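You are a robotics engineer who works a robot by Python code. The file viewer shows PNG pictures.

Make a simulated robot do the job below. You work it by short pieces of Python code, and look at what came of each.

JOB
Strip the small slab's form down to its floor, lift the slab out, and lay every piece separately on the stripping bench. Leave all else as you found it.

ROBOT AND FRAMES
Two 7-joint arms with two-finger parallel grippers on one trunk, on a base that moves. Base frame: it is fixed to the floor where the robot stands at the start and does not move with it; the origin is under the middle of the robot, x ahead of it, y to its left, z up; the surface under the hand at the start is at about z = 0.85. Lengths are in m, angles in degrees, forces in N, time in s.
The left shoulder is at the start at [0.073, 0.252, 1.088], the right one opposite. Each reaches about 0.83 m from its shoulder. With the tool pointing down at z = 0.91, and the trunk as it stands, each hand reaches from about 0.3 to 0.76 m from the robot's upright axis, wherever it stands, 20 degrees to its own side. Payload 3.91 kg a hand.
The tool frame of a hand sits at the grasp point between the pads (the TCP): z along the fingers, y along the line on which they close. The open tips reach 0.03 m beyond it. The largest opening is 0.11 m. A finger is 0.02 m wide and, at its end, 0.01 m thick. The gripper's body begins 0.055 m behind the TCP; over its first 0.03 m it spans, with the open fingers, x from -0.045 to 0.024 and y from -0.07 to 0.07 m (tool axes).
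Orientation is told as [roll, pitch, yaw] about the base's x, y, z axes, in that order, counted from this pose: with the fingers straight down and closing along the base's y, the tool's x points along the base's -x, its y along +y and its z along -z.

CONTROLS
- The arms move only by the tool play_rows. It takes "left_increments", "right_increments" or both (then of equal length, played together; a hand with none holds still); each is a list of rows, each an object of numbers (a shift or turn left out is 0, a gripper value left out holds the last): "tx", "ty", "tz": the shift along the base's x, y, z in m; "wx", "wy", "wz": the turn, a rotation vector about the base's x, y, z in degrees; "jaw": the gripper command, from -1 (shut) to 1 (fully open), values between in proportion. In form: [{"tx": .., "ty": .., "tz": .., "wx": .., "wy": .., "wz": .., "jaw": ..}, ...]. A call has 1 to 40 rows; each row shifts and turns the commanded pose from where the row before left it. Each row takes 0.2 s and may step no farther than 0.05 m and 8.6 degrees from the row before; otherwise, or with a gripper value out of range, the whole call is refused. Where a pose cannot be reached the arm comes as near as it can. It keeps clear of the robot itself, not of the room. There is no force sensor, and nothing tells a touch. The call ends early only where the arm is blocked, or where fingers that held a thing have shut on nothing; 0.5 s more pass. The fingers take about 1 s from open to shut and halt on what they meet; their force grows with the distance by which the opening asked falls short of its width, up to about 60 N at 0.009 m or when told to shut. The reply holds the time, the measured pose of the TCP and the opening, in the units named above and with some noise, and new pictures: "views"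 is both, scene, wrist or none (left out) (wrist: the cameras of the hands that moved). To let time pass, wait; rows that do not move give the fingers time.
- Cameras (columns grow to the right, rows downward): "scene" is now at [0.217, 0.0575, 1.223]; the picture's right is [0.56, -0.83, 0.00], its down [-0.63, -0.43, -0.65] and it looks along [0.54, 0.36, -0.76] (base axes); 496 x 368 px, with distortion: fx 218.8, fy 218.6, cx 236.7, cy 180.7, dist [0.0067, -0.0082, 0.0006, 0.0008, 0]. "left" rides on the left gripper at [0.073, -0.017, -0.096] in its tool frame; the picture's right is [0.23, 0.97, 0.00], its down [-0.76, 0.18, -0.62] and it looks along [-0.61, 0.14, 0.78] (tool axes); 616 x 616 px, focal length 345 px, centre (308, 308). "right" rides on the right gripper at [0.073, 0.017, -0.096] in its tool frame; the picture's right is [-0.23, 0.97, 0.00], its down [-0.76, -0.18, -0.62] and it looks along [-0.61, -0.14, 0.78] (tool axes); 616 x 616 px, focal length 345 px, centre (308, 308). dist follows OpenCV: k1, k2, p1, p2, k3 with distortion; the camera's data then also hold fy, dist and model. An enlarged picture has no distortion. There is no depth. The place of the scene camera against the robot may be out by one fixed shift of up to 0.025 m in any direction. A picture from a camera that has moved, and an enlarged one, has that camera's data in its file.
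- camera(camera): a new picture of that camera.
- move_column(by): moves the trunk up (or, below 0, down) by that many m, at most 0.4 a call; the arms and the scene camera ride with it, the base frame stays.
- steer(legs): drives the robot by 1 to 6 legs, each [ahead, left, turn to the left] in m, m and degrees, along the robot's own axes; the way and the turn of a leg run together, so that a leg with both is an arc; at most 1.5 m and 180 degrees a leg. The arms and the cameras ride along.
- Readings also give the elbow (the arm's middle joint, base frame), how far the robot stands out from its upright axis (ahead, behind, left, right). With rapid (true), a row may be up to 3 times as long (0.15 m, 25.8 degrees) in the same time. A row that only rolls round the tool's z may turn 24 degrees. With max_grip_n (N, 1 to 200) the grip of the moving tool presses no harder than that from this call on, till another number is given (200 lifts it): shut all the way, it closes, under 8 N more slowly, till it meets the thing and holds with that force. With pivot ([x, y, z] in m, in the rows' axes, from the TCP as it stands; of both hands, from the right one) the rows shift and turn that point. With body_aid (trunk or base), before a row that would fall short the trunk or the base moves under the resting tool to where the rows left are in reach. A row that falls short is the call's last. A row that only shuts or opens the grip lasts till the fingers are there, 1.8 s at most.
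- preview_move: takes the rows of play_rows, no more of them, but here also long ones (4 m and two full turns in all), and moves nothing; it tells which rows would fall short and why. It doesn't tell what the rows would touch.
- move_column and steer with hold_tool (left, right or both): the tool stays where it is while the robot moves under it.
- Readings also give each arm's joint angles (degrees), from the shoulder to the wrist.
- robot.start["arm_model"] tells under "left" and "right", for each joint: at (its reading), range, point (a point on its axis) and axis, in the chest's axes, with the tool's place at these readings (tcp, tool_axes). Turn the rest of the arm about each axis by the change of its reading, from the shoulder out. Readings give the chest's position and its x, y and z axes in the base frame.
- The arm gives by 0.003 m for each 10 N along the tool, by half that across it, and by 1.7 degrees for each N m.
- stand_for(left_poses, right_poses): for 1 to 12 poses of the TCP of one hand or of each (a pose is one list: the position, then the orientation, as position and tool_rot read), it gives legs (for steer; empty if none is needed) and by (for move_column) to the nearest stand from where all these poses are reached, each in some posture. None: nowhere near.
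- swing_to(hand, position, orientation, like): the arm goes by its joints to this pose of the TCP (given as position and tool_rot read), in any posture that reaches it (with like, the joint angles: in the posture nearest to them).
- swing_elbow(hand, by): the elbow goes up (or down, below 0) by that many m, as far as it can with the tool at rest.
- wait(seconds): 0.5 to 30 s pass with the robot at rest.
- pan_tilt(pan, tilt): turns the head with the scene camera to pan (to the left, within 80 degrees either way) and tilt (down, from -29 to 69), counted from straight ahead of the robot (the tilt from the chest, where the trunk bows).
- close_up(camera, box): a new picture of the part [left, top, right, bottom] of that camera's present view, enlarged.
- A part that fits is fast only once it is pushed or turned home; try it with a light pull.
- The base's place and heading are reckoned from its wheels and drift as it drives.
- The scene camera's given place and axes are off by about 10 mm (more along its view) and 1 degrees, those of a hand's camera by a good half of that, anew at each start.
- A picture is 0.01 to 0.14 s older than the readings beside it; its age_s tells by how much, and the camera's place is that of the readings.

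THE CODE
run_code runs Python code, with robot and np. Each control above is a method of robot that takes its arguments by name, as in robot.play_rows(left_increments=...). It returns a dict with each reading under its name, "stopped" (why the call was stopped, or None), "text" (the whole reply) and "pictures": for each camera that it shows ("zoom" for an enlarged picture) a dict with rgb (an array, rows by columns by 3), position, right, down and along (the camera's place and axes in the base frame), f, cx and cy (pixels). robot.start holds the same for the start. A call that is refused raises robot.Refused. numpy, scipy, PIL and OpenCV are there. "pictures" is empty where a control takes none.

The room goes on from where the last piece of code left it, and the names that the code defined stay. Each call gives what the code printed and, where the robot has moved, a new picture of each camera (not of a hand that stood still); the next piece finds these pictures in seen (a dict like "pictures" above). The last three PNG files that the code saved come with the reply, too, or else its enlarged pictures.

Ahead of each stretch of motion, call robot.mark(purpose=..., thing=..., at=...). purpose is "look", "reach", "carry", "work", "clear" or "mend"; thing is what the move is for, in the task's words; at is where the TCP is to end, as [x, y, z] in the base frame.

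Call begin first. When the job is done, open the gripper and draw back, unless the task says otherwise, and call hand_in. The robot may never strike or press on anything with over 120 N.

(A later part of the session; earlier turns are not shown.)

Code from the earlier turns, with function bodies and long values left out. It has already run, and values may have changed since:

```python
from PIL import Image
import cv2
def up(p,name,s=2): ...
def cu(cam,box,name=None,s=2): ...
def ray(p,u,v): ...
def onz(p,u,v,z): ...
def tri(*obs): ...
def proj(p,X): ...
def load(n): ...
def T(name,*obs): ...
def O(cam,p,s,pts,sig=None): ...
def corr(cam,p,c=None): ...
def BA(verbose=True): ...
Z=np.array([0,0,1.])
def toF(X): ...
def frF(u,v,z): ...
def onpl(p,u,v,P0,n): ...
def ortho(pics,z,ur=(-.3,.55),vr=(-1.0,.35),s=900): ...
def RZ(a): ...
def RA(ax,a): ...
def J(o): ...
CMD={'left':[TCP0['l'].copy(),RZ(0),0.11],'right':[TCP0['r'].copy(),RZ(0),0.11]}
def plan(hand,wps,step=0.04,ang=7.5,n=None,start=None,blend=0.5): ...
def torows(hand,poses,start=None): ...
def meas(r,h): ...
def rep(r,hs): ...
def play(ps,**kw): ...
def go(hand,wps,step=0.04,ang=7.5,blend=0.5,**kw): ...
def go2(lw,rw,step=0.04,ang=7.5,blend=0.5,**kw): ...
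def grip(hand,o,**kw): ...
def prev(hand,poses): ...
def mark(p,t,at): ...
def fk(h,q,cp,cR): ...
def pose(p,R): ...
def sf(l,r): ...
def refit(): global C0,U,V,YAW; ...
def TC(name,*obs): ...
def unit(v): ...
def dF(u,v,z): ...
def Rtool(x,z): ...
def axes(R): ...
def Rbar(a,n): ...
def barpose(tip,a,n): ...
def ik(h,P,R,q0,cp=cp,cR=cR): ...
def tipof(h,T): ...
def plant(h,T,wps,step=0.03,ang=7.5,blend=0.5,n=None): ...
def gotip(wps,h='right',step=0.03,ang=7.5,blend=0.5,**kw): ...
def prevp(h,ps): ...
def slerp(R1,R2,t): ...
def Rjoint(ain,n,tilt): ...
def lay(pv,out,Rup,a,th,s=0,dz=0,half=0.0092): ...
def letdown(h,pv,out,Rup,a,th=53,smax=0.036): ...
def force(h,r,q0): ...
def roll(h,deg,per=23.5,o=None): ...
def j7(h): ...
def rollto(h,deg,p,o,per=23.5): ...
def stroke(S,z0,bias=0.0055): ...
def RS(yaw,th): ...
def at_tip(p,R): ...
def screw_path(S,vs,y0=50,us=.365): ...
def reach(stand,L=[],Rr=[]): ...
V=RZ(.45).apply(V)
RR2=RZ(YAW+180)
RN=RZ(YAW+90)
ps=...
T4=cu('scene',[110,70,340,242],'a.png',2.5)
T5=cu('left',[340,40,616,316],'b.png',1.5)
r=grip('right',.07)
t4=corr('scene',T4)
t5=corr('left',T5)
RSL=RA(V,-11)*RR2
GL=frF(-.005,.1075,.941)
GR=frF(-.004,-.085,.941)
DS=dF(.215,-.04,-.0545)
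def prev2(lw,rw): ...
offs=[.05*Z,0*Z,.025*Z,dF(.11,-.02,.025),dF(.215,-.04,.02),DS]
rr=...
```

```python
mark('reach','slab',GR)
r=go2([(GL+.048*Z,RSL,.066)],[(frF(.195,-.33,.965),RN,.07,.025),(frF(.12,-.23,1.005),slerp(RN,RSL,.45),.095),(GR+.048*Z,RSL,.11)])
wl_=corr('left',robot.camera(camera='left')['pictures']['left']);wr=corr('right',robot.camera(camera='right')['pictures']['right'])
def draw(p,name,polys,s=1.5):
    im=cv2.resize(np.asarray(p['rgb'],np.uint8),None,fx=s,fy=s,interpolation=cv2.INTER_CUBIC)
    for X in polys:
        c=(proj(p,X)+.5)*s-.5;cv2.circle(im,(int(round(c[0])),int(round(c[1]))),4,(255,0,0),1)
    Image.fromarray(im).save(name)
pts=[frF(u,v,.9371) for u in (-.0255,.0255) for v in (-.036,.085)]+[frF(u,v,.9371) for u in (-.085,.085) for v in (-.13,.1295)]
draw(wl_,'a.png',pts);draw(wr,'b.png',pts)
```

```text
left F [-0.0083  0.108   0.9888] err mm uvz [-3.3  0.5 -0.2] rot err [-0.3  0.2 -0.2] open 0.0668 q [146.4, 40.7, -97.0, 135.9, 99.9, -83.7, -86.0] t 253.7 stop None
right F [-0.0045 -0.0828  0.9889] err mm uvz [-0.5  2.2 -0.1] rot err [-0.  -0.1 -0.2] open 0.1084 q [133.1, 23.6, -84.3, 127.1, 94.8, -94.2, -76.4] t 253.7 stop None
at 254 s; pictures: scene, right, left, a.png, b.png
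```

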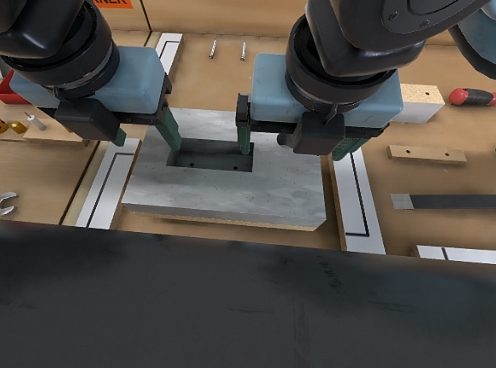

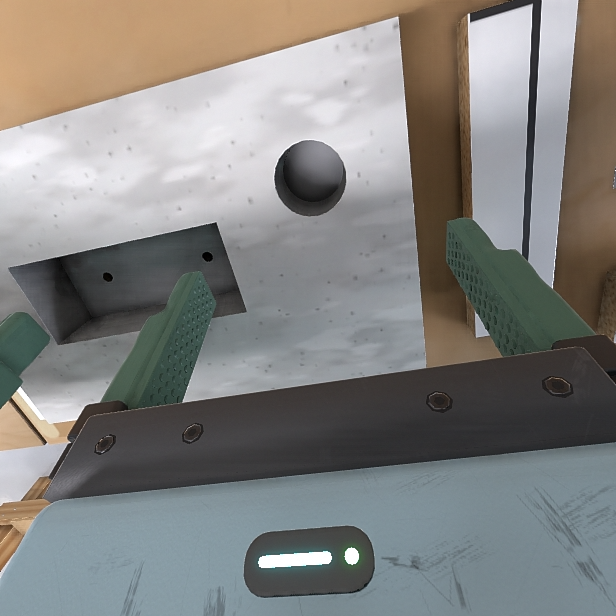

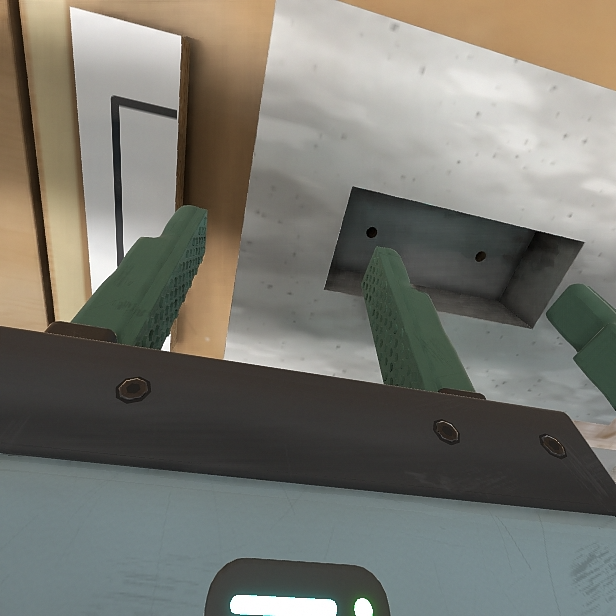

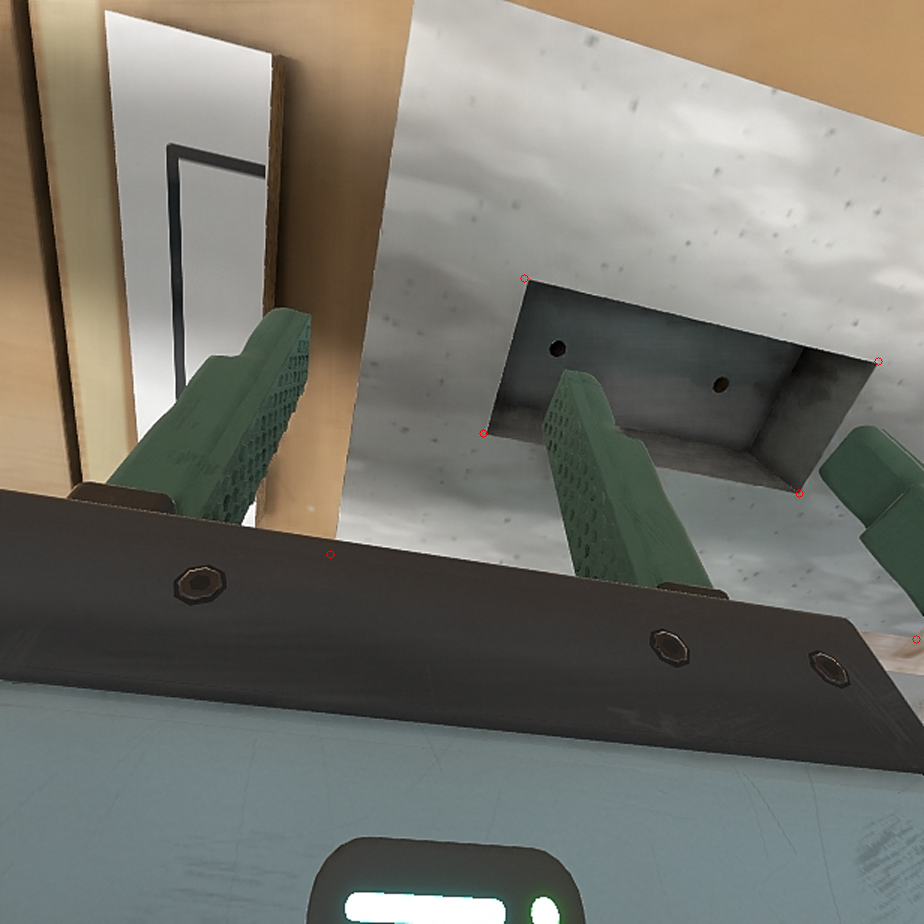

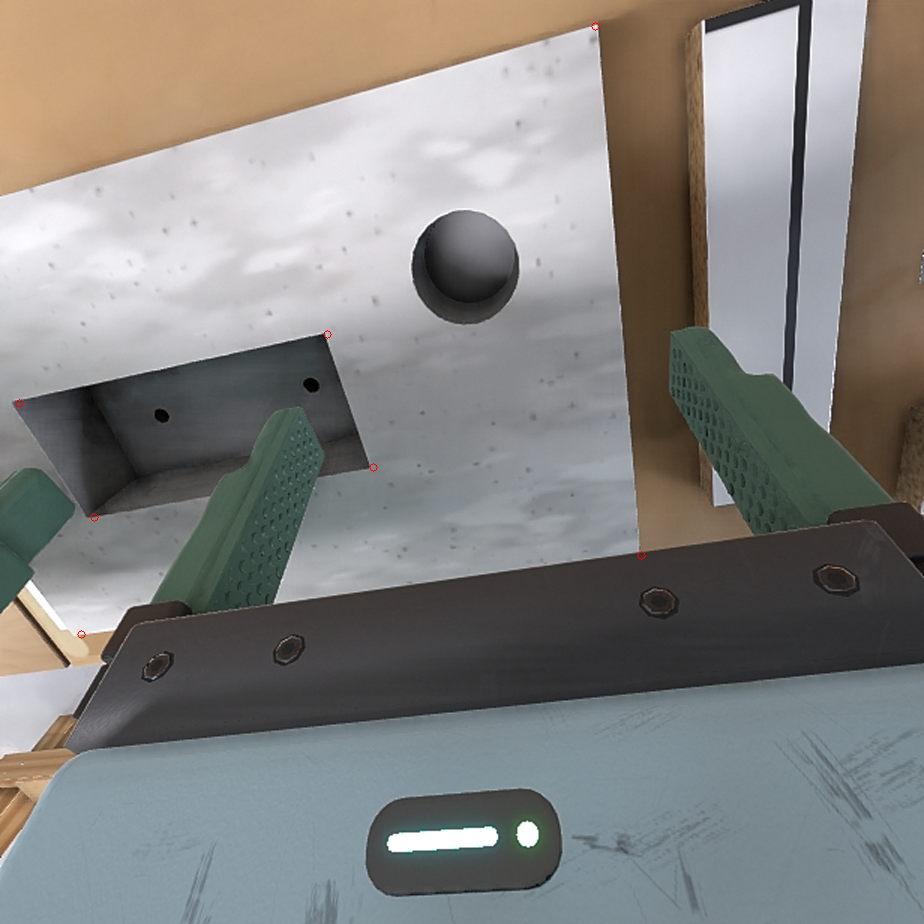

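```python
GL=frF(-.003,.1068,.9415);GR=frF(-.004,-.085,.9415)
r=go2([(GL,RSL,.064)],[(GR,RSL,.11)],step=.018)
if not r['stopped'] and max(r['left_position'][2],r['right_position'][2])<.9445:
    r=play({'left':[(GL,RSL,0)],'right':[(GR,RSL,0)]})
    ql,qr=r['left_joint angles'],r['right_joint angles'];zl0,zr0=r['left_position'][2],r['right_position'][2]
    mark('carry','slab',GR+DS)
    r=go2([(GL+.014*Z,RSL,0)],[(GR+.014*Z,RSL,0)],step=.004)
T6=cu('scene',[110,90,340,262],'a.png',2.5)
```

```text
left F [-0.0044  0.1058  0.9422] err mm uvz [-1.4 -1.   0.7] rot err [-0.1 -0.1 -0.3] open 0.0634 q [141.8, 39.6, -102.3, 137.5, 91.0, -80.3, -83.0] t 254.9 stop None
right F [-0.0051 -0.0836  0.9425] err mm uvz [-1.1  1.4  1. ] rot err [ 0.1 -0.  -0.1] open 0.1084 q [128.5, 23.6, -88.9, 129.0, 87.6, -91.7, -74.7] t 254.9 stop None
left F [-0.0039  0.1069  0.9435] err mm uvz [-0.9  0.1  2. ] rot err [-0.  -0.1 -0.3] open 0.0442 q [141.8, 39.6, -102.3, 137.6, 91.0, -80.4, -83.0] t 256.1 stop None
right F [-0.0051 -0.0831  0.9423] err mm uvz [-1.1  1.9  0.8] rot err [ 0.1 -0.  -0.3] open 0.0945 q [128.4, 23.6, -88.8, 129.0, 87.5, -91.6, -74.7] t 256.1 stop None
left F [-0.0067  0.106   0.9569] err mm uvz [-3.7 -0.8  1.4] rot err [ 0.   0.1 -0.2] open 0.0442 q [143.1, 39.9, -100.5, 137.5, 93.8, -81.4, -83.4] t 258.5 stop None
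right F [-0.0074 -0.0832  0.956 ] err mm uvz [-3.4  1.8  0.5] rot err [ 0.   0.1 -0.3] open 0.0945 q [129.7, 23.6, -87.1, 128.9, 90.0, -92.7, -74.7] t 258.5 stop None
at 258 s; pictures: scene, right, left, a.png
```

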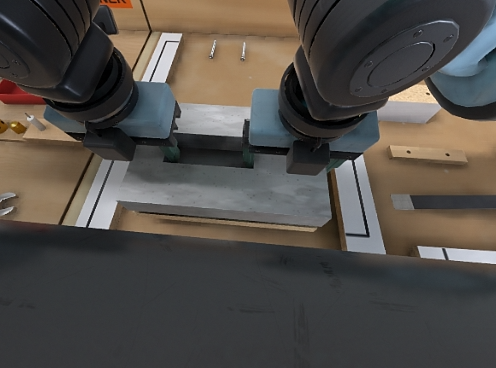

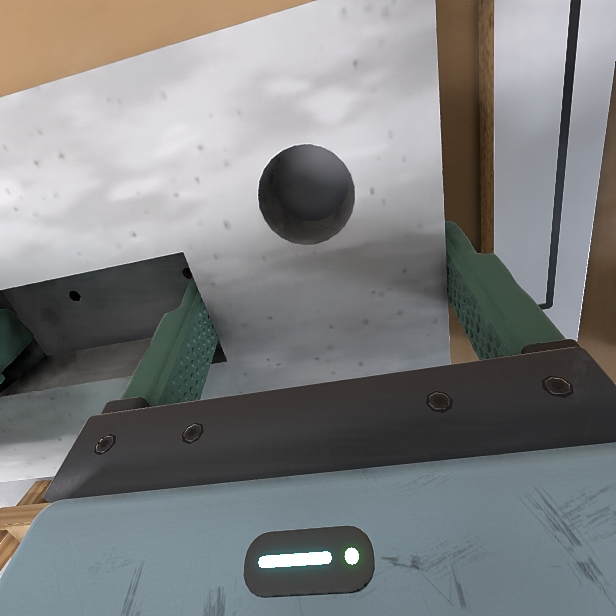

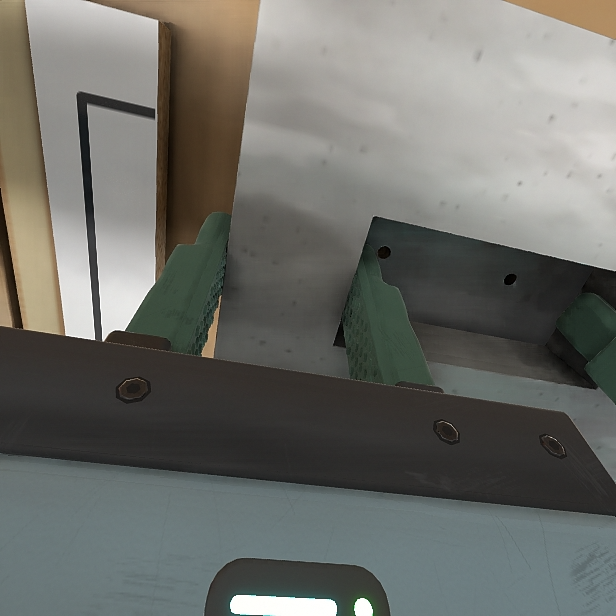

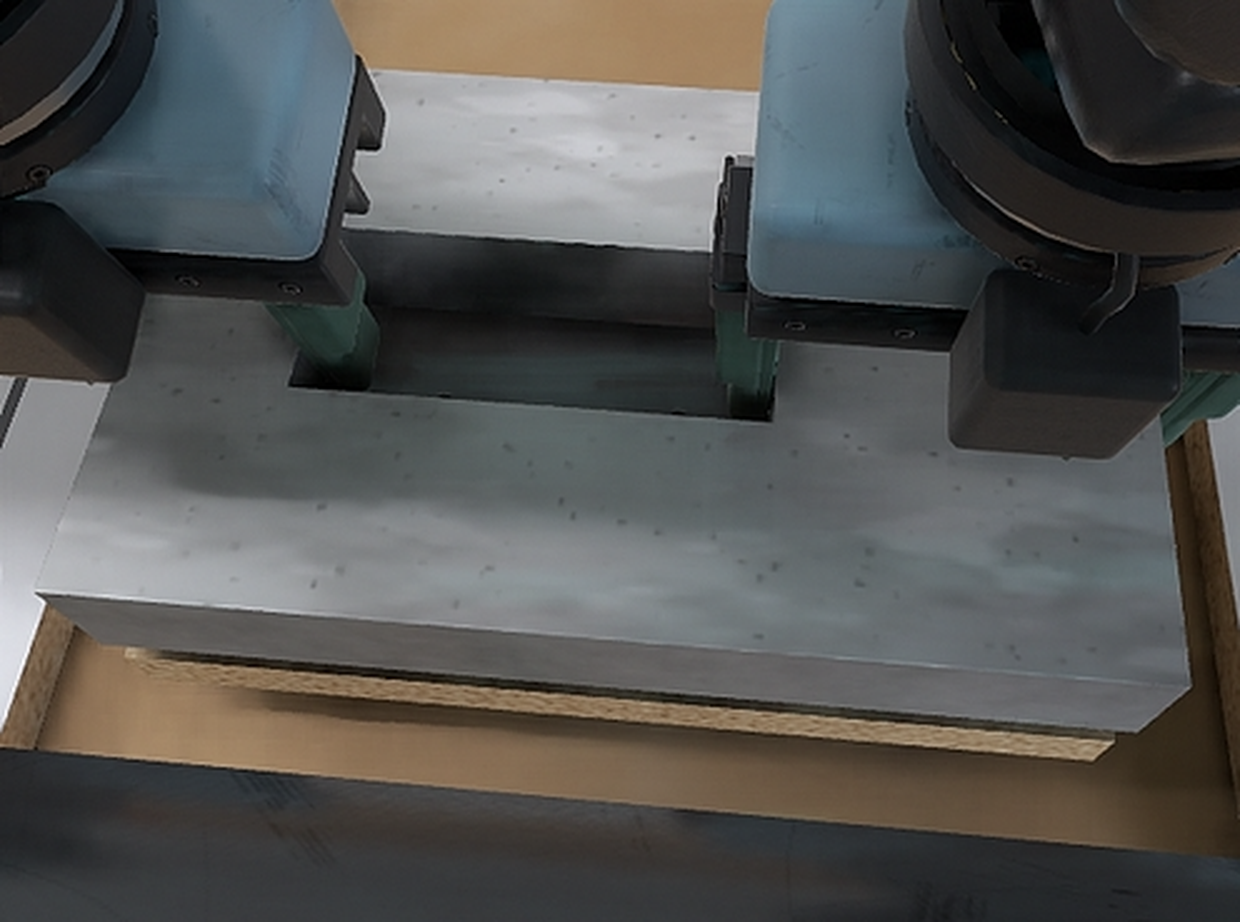

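```python
DS=dF(.22,-.04,-.0545)
offs=[(dF(.03,-.005,.026),.025),(dF(.205,-.038,.024),.025),(dF(.22,-.04,.008),.02),(DS+.012*Z,.016),(DS-.001*Z,.004)]
pl=plan('left',[(GL+o,RSL,0,s) for o,s in offs]);pr=plan('right',[(GR+o,RSL,0,s) for o,s in offs])
rr=robot.preview_move(left_increments=torows('left',pl),right_increments=torows('right',pr));print(len(pl),len(pr),rr['text'])
if 'every row' in rr['text']:
    mark('carry','slab',GR+DS);r=play({'left':pl,'right':pr})
T6=cu('scene',[150,20,390,200],'a.png',2.5)
```

```text
18 18 every row is in reach
left F [0.216  0.0673 0.8883] err mm uvz [-1.   0.5  2.3] rot err [-0.1 -0.1 -0.3] open 0.0443 q [129.9, 22.7, -105.4, 87.6, 88.8, -73.8, -114.8] t 262.2 stop None
right F [ 0.2138 -0.1225  0.8883] err mm uvz [-2.2  2.5  2.3] rot err [ 0.1 -0.1 -0.4] open 0.0945 q [120.8, 23.2, -92.3, 87.2, 80.2, -82.8, -115.1] t 262.2 stop None
at 262 s; pictures: scene, right, left, a.png
```

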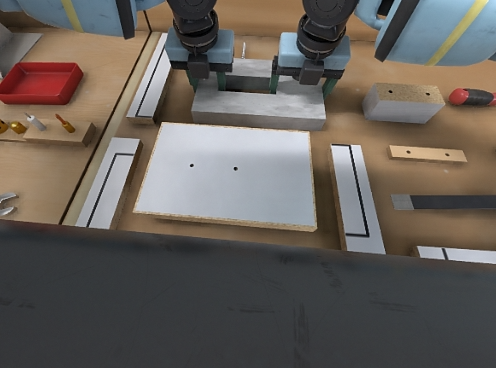

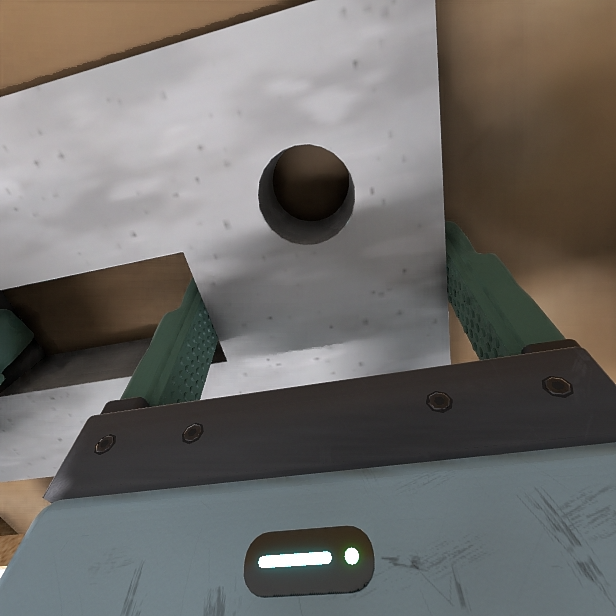

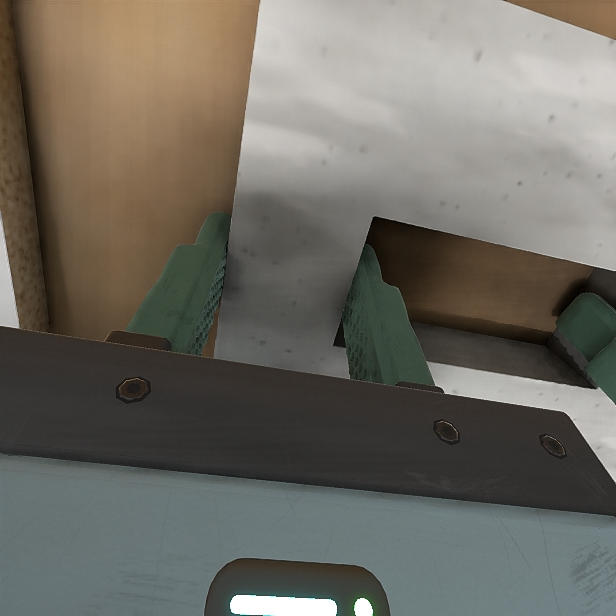

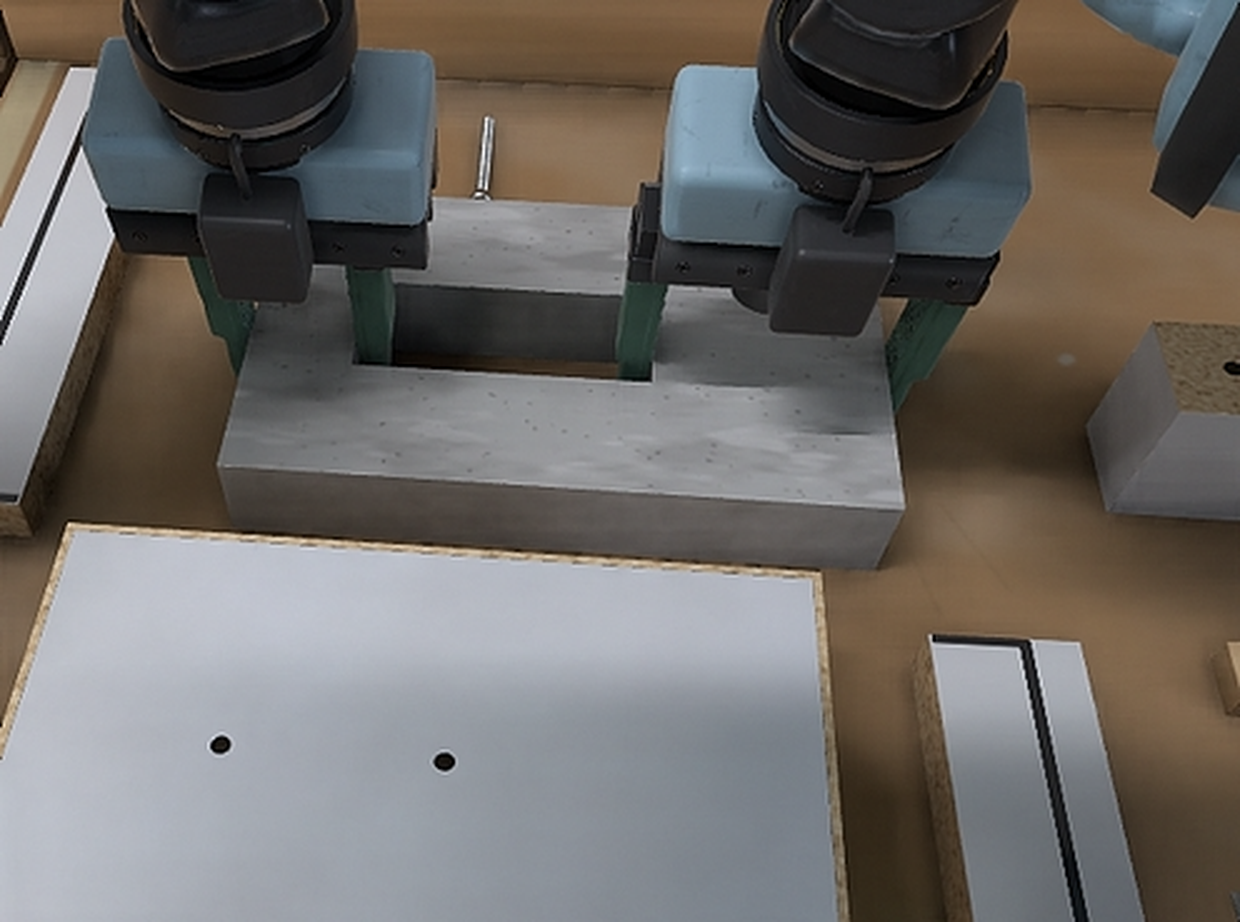

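```python
mark('clear','slab',frF(.1,-.38,1.07))
r=play({'left':[(CMD['left'][0],RSL,.064)],'right':[(CMD['right'][0],RSL,.11)]})
lw=[(GL+DS+.06*Z,RSL,.064,.022),(frF(.1,.19,1.07),RR2,.11)];rw=[(GR+DS+.06*Z,RSL,.11,.022),(frF(.1,-.38,1.07),RR2,.11)]
r=go2(lw,rw)
E0=robot.camera(camera='scene')['pictures']['scene']
E1=cu('scene',[0,0,330,247],'a.png',2.5);E2=cu('scene',[166,20,496,267],'b.png',2.5)
Image.fromarray(ortho([corr('scene',E0),corr('scene',E1),corr('scene',E2)],.855,vr=(-.8,.6))).save('c.png')
```

```text
left F [0.2153 0.0669 0.8858] err mm uvz [-1.7  0.1 -0.2] rot err [-0.1 -0.1  0.2] open 0.0643 q [129.6, 22.6, -105.4, 87.2, 88.7, -73.7, -114.6] t 263.9 stop None
right F [ 0.2125 -0.123   0.8857] err mm uvz [-3.5  2.  -0.3] rot err [ 0.1 -0.1 -0.4] open 0.1099 q [120.5, 23.1, -92.4, 87.0, 80.1, -82.6, -115.2] t 263.9 stop None
left F [0.0989 0.1895 1.0715] err mm uvz [-1.1 -0.5  1.5] rot err [-0.  -0.1 -0.1] open 0.1094 q [147.7, 45.6, -94.7, 105.1, 112.1, -99.1, -119.3] t 266.9 stop None
right F [ 0.0977 -0.3785  1.0695] err mm uvz [-2.3  1.5 -0.5] rot err [ 0.2 -0.  -0.1] open 0.1099 q [138.1, 60.9, -82.5, 102.5, 103.9, -110.1, -135.5] t 266.9 stop None
at 267 s; pictures: scene, right, left, a.png, b.png, c.png
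```

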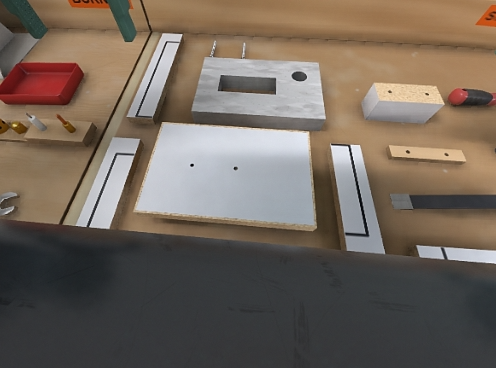

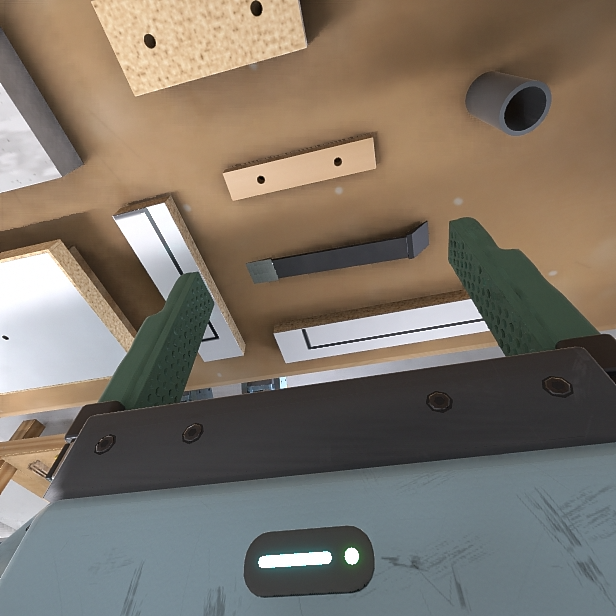

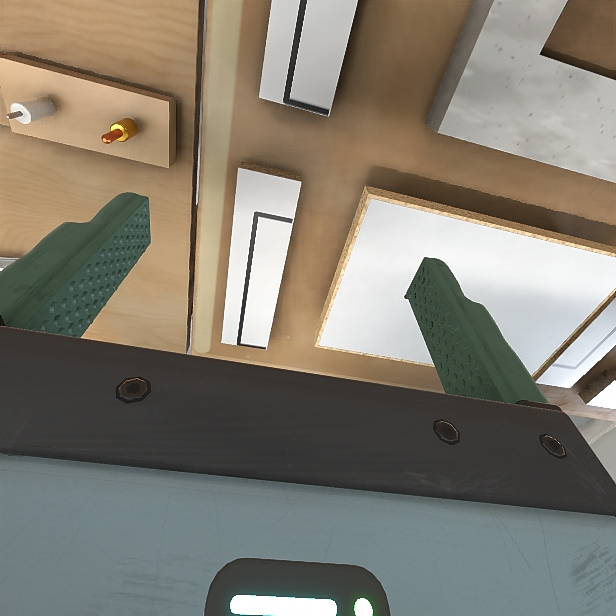

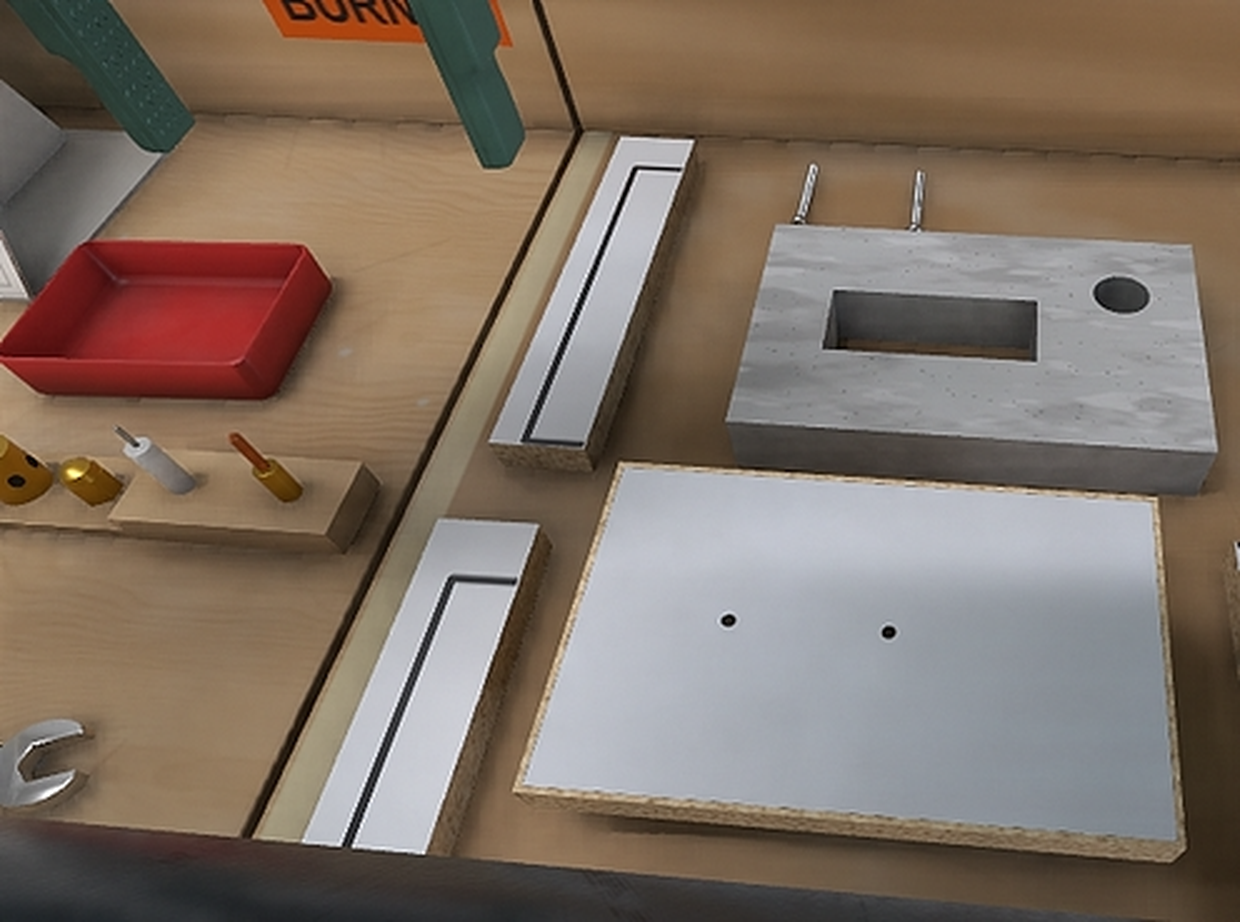

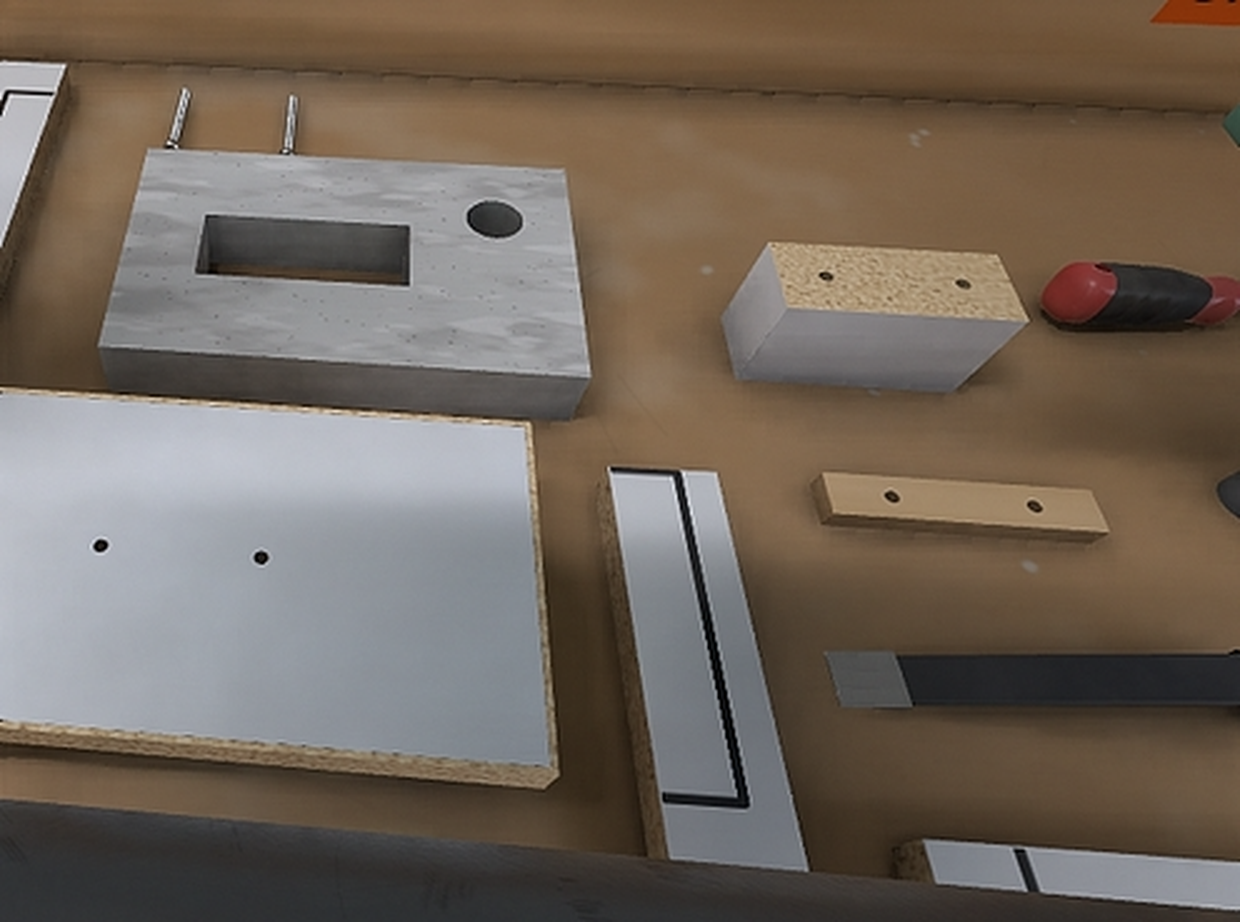

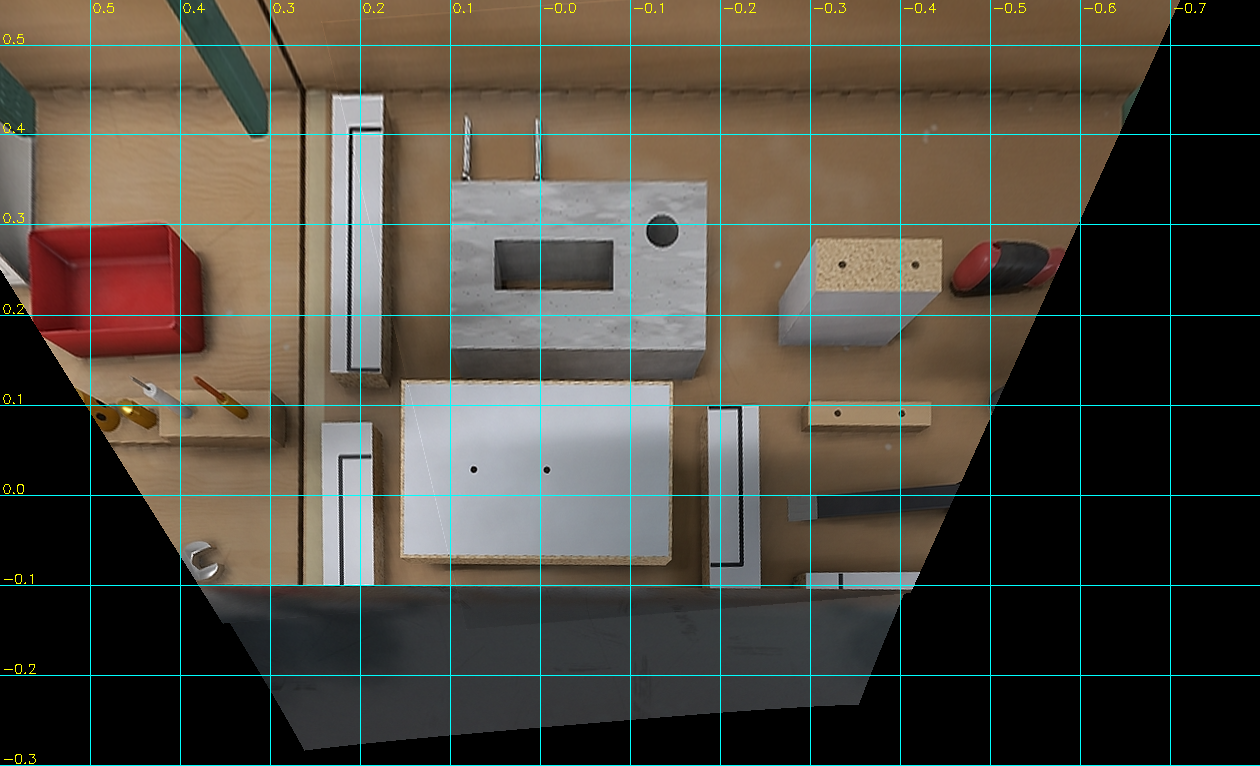

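Request:
hand_in()

```text
Handed in.
```

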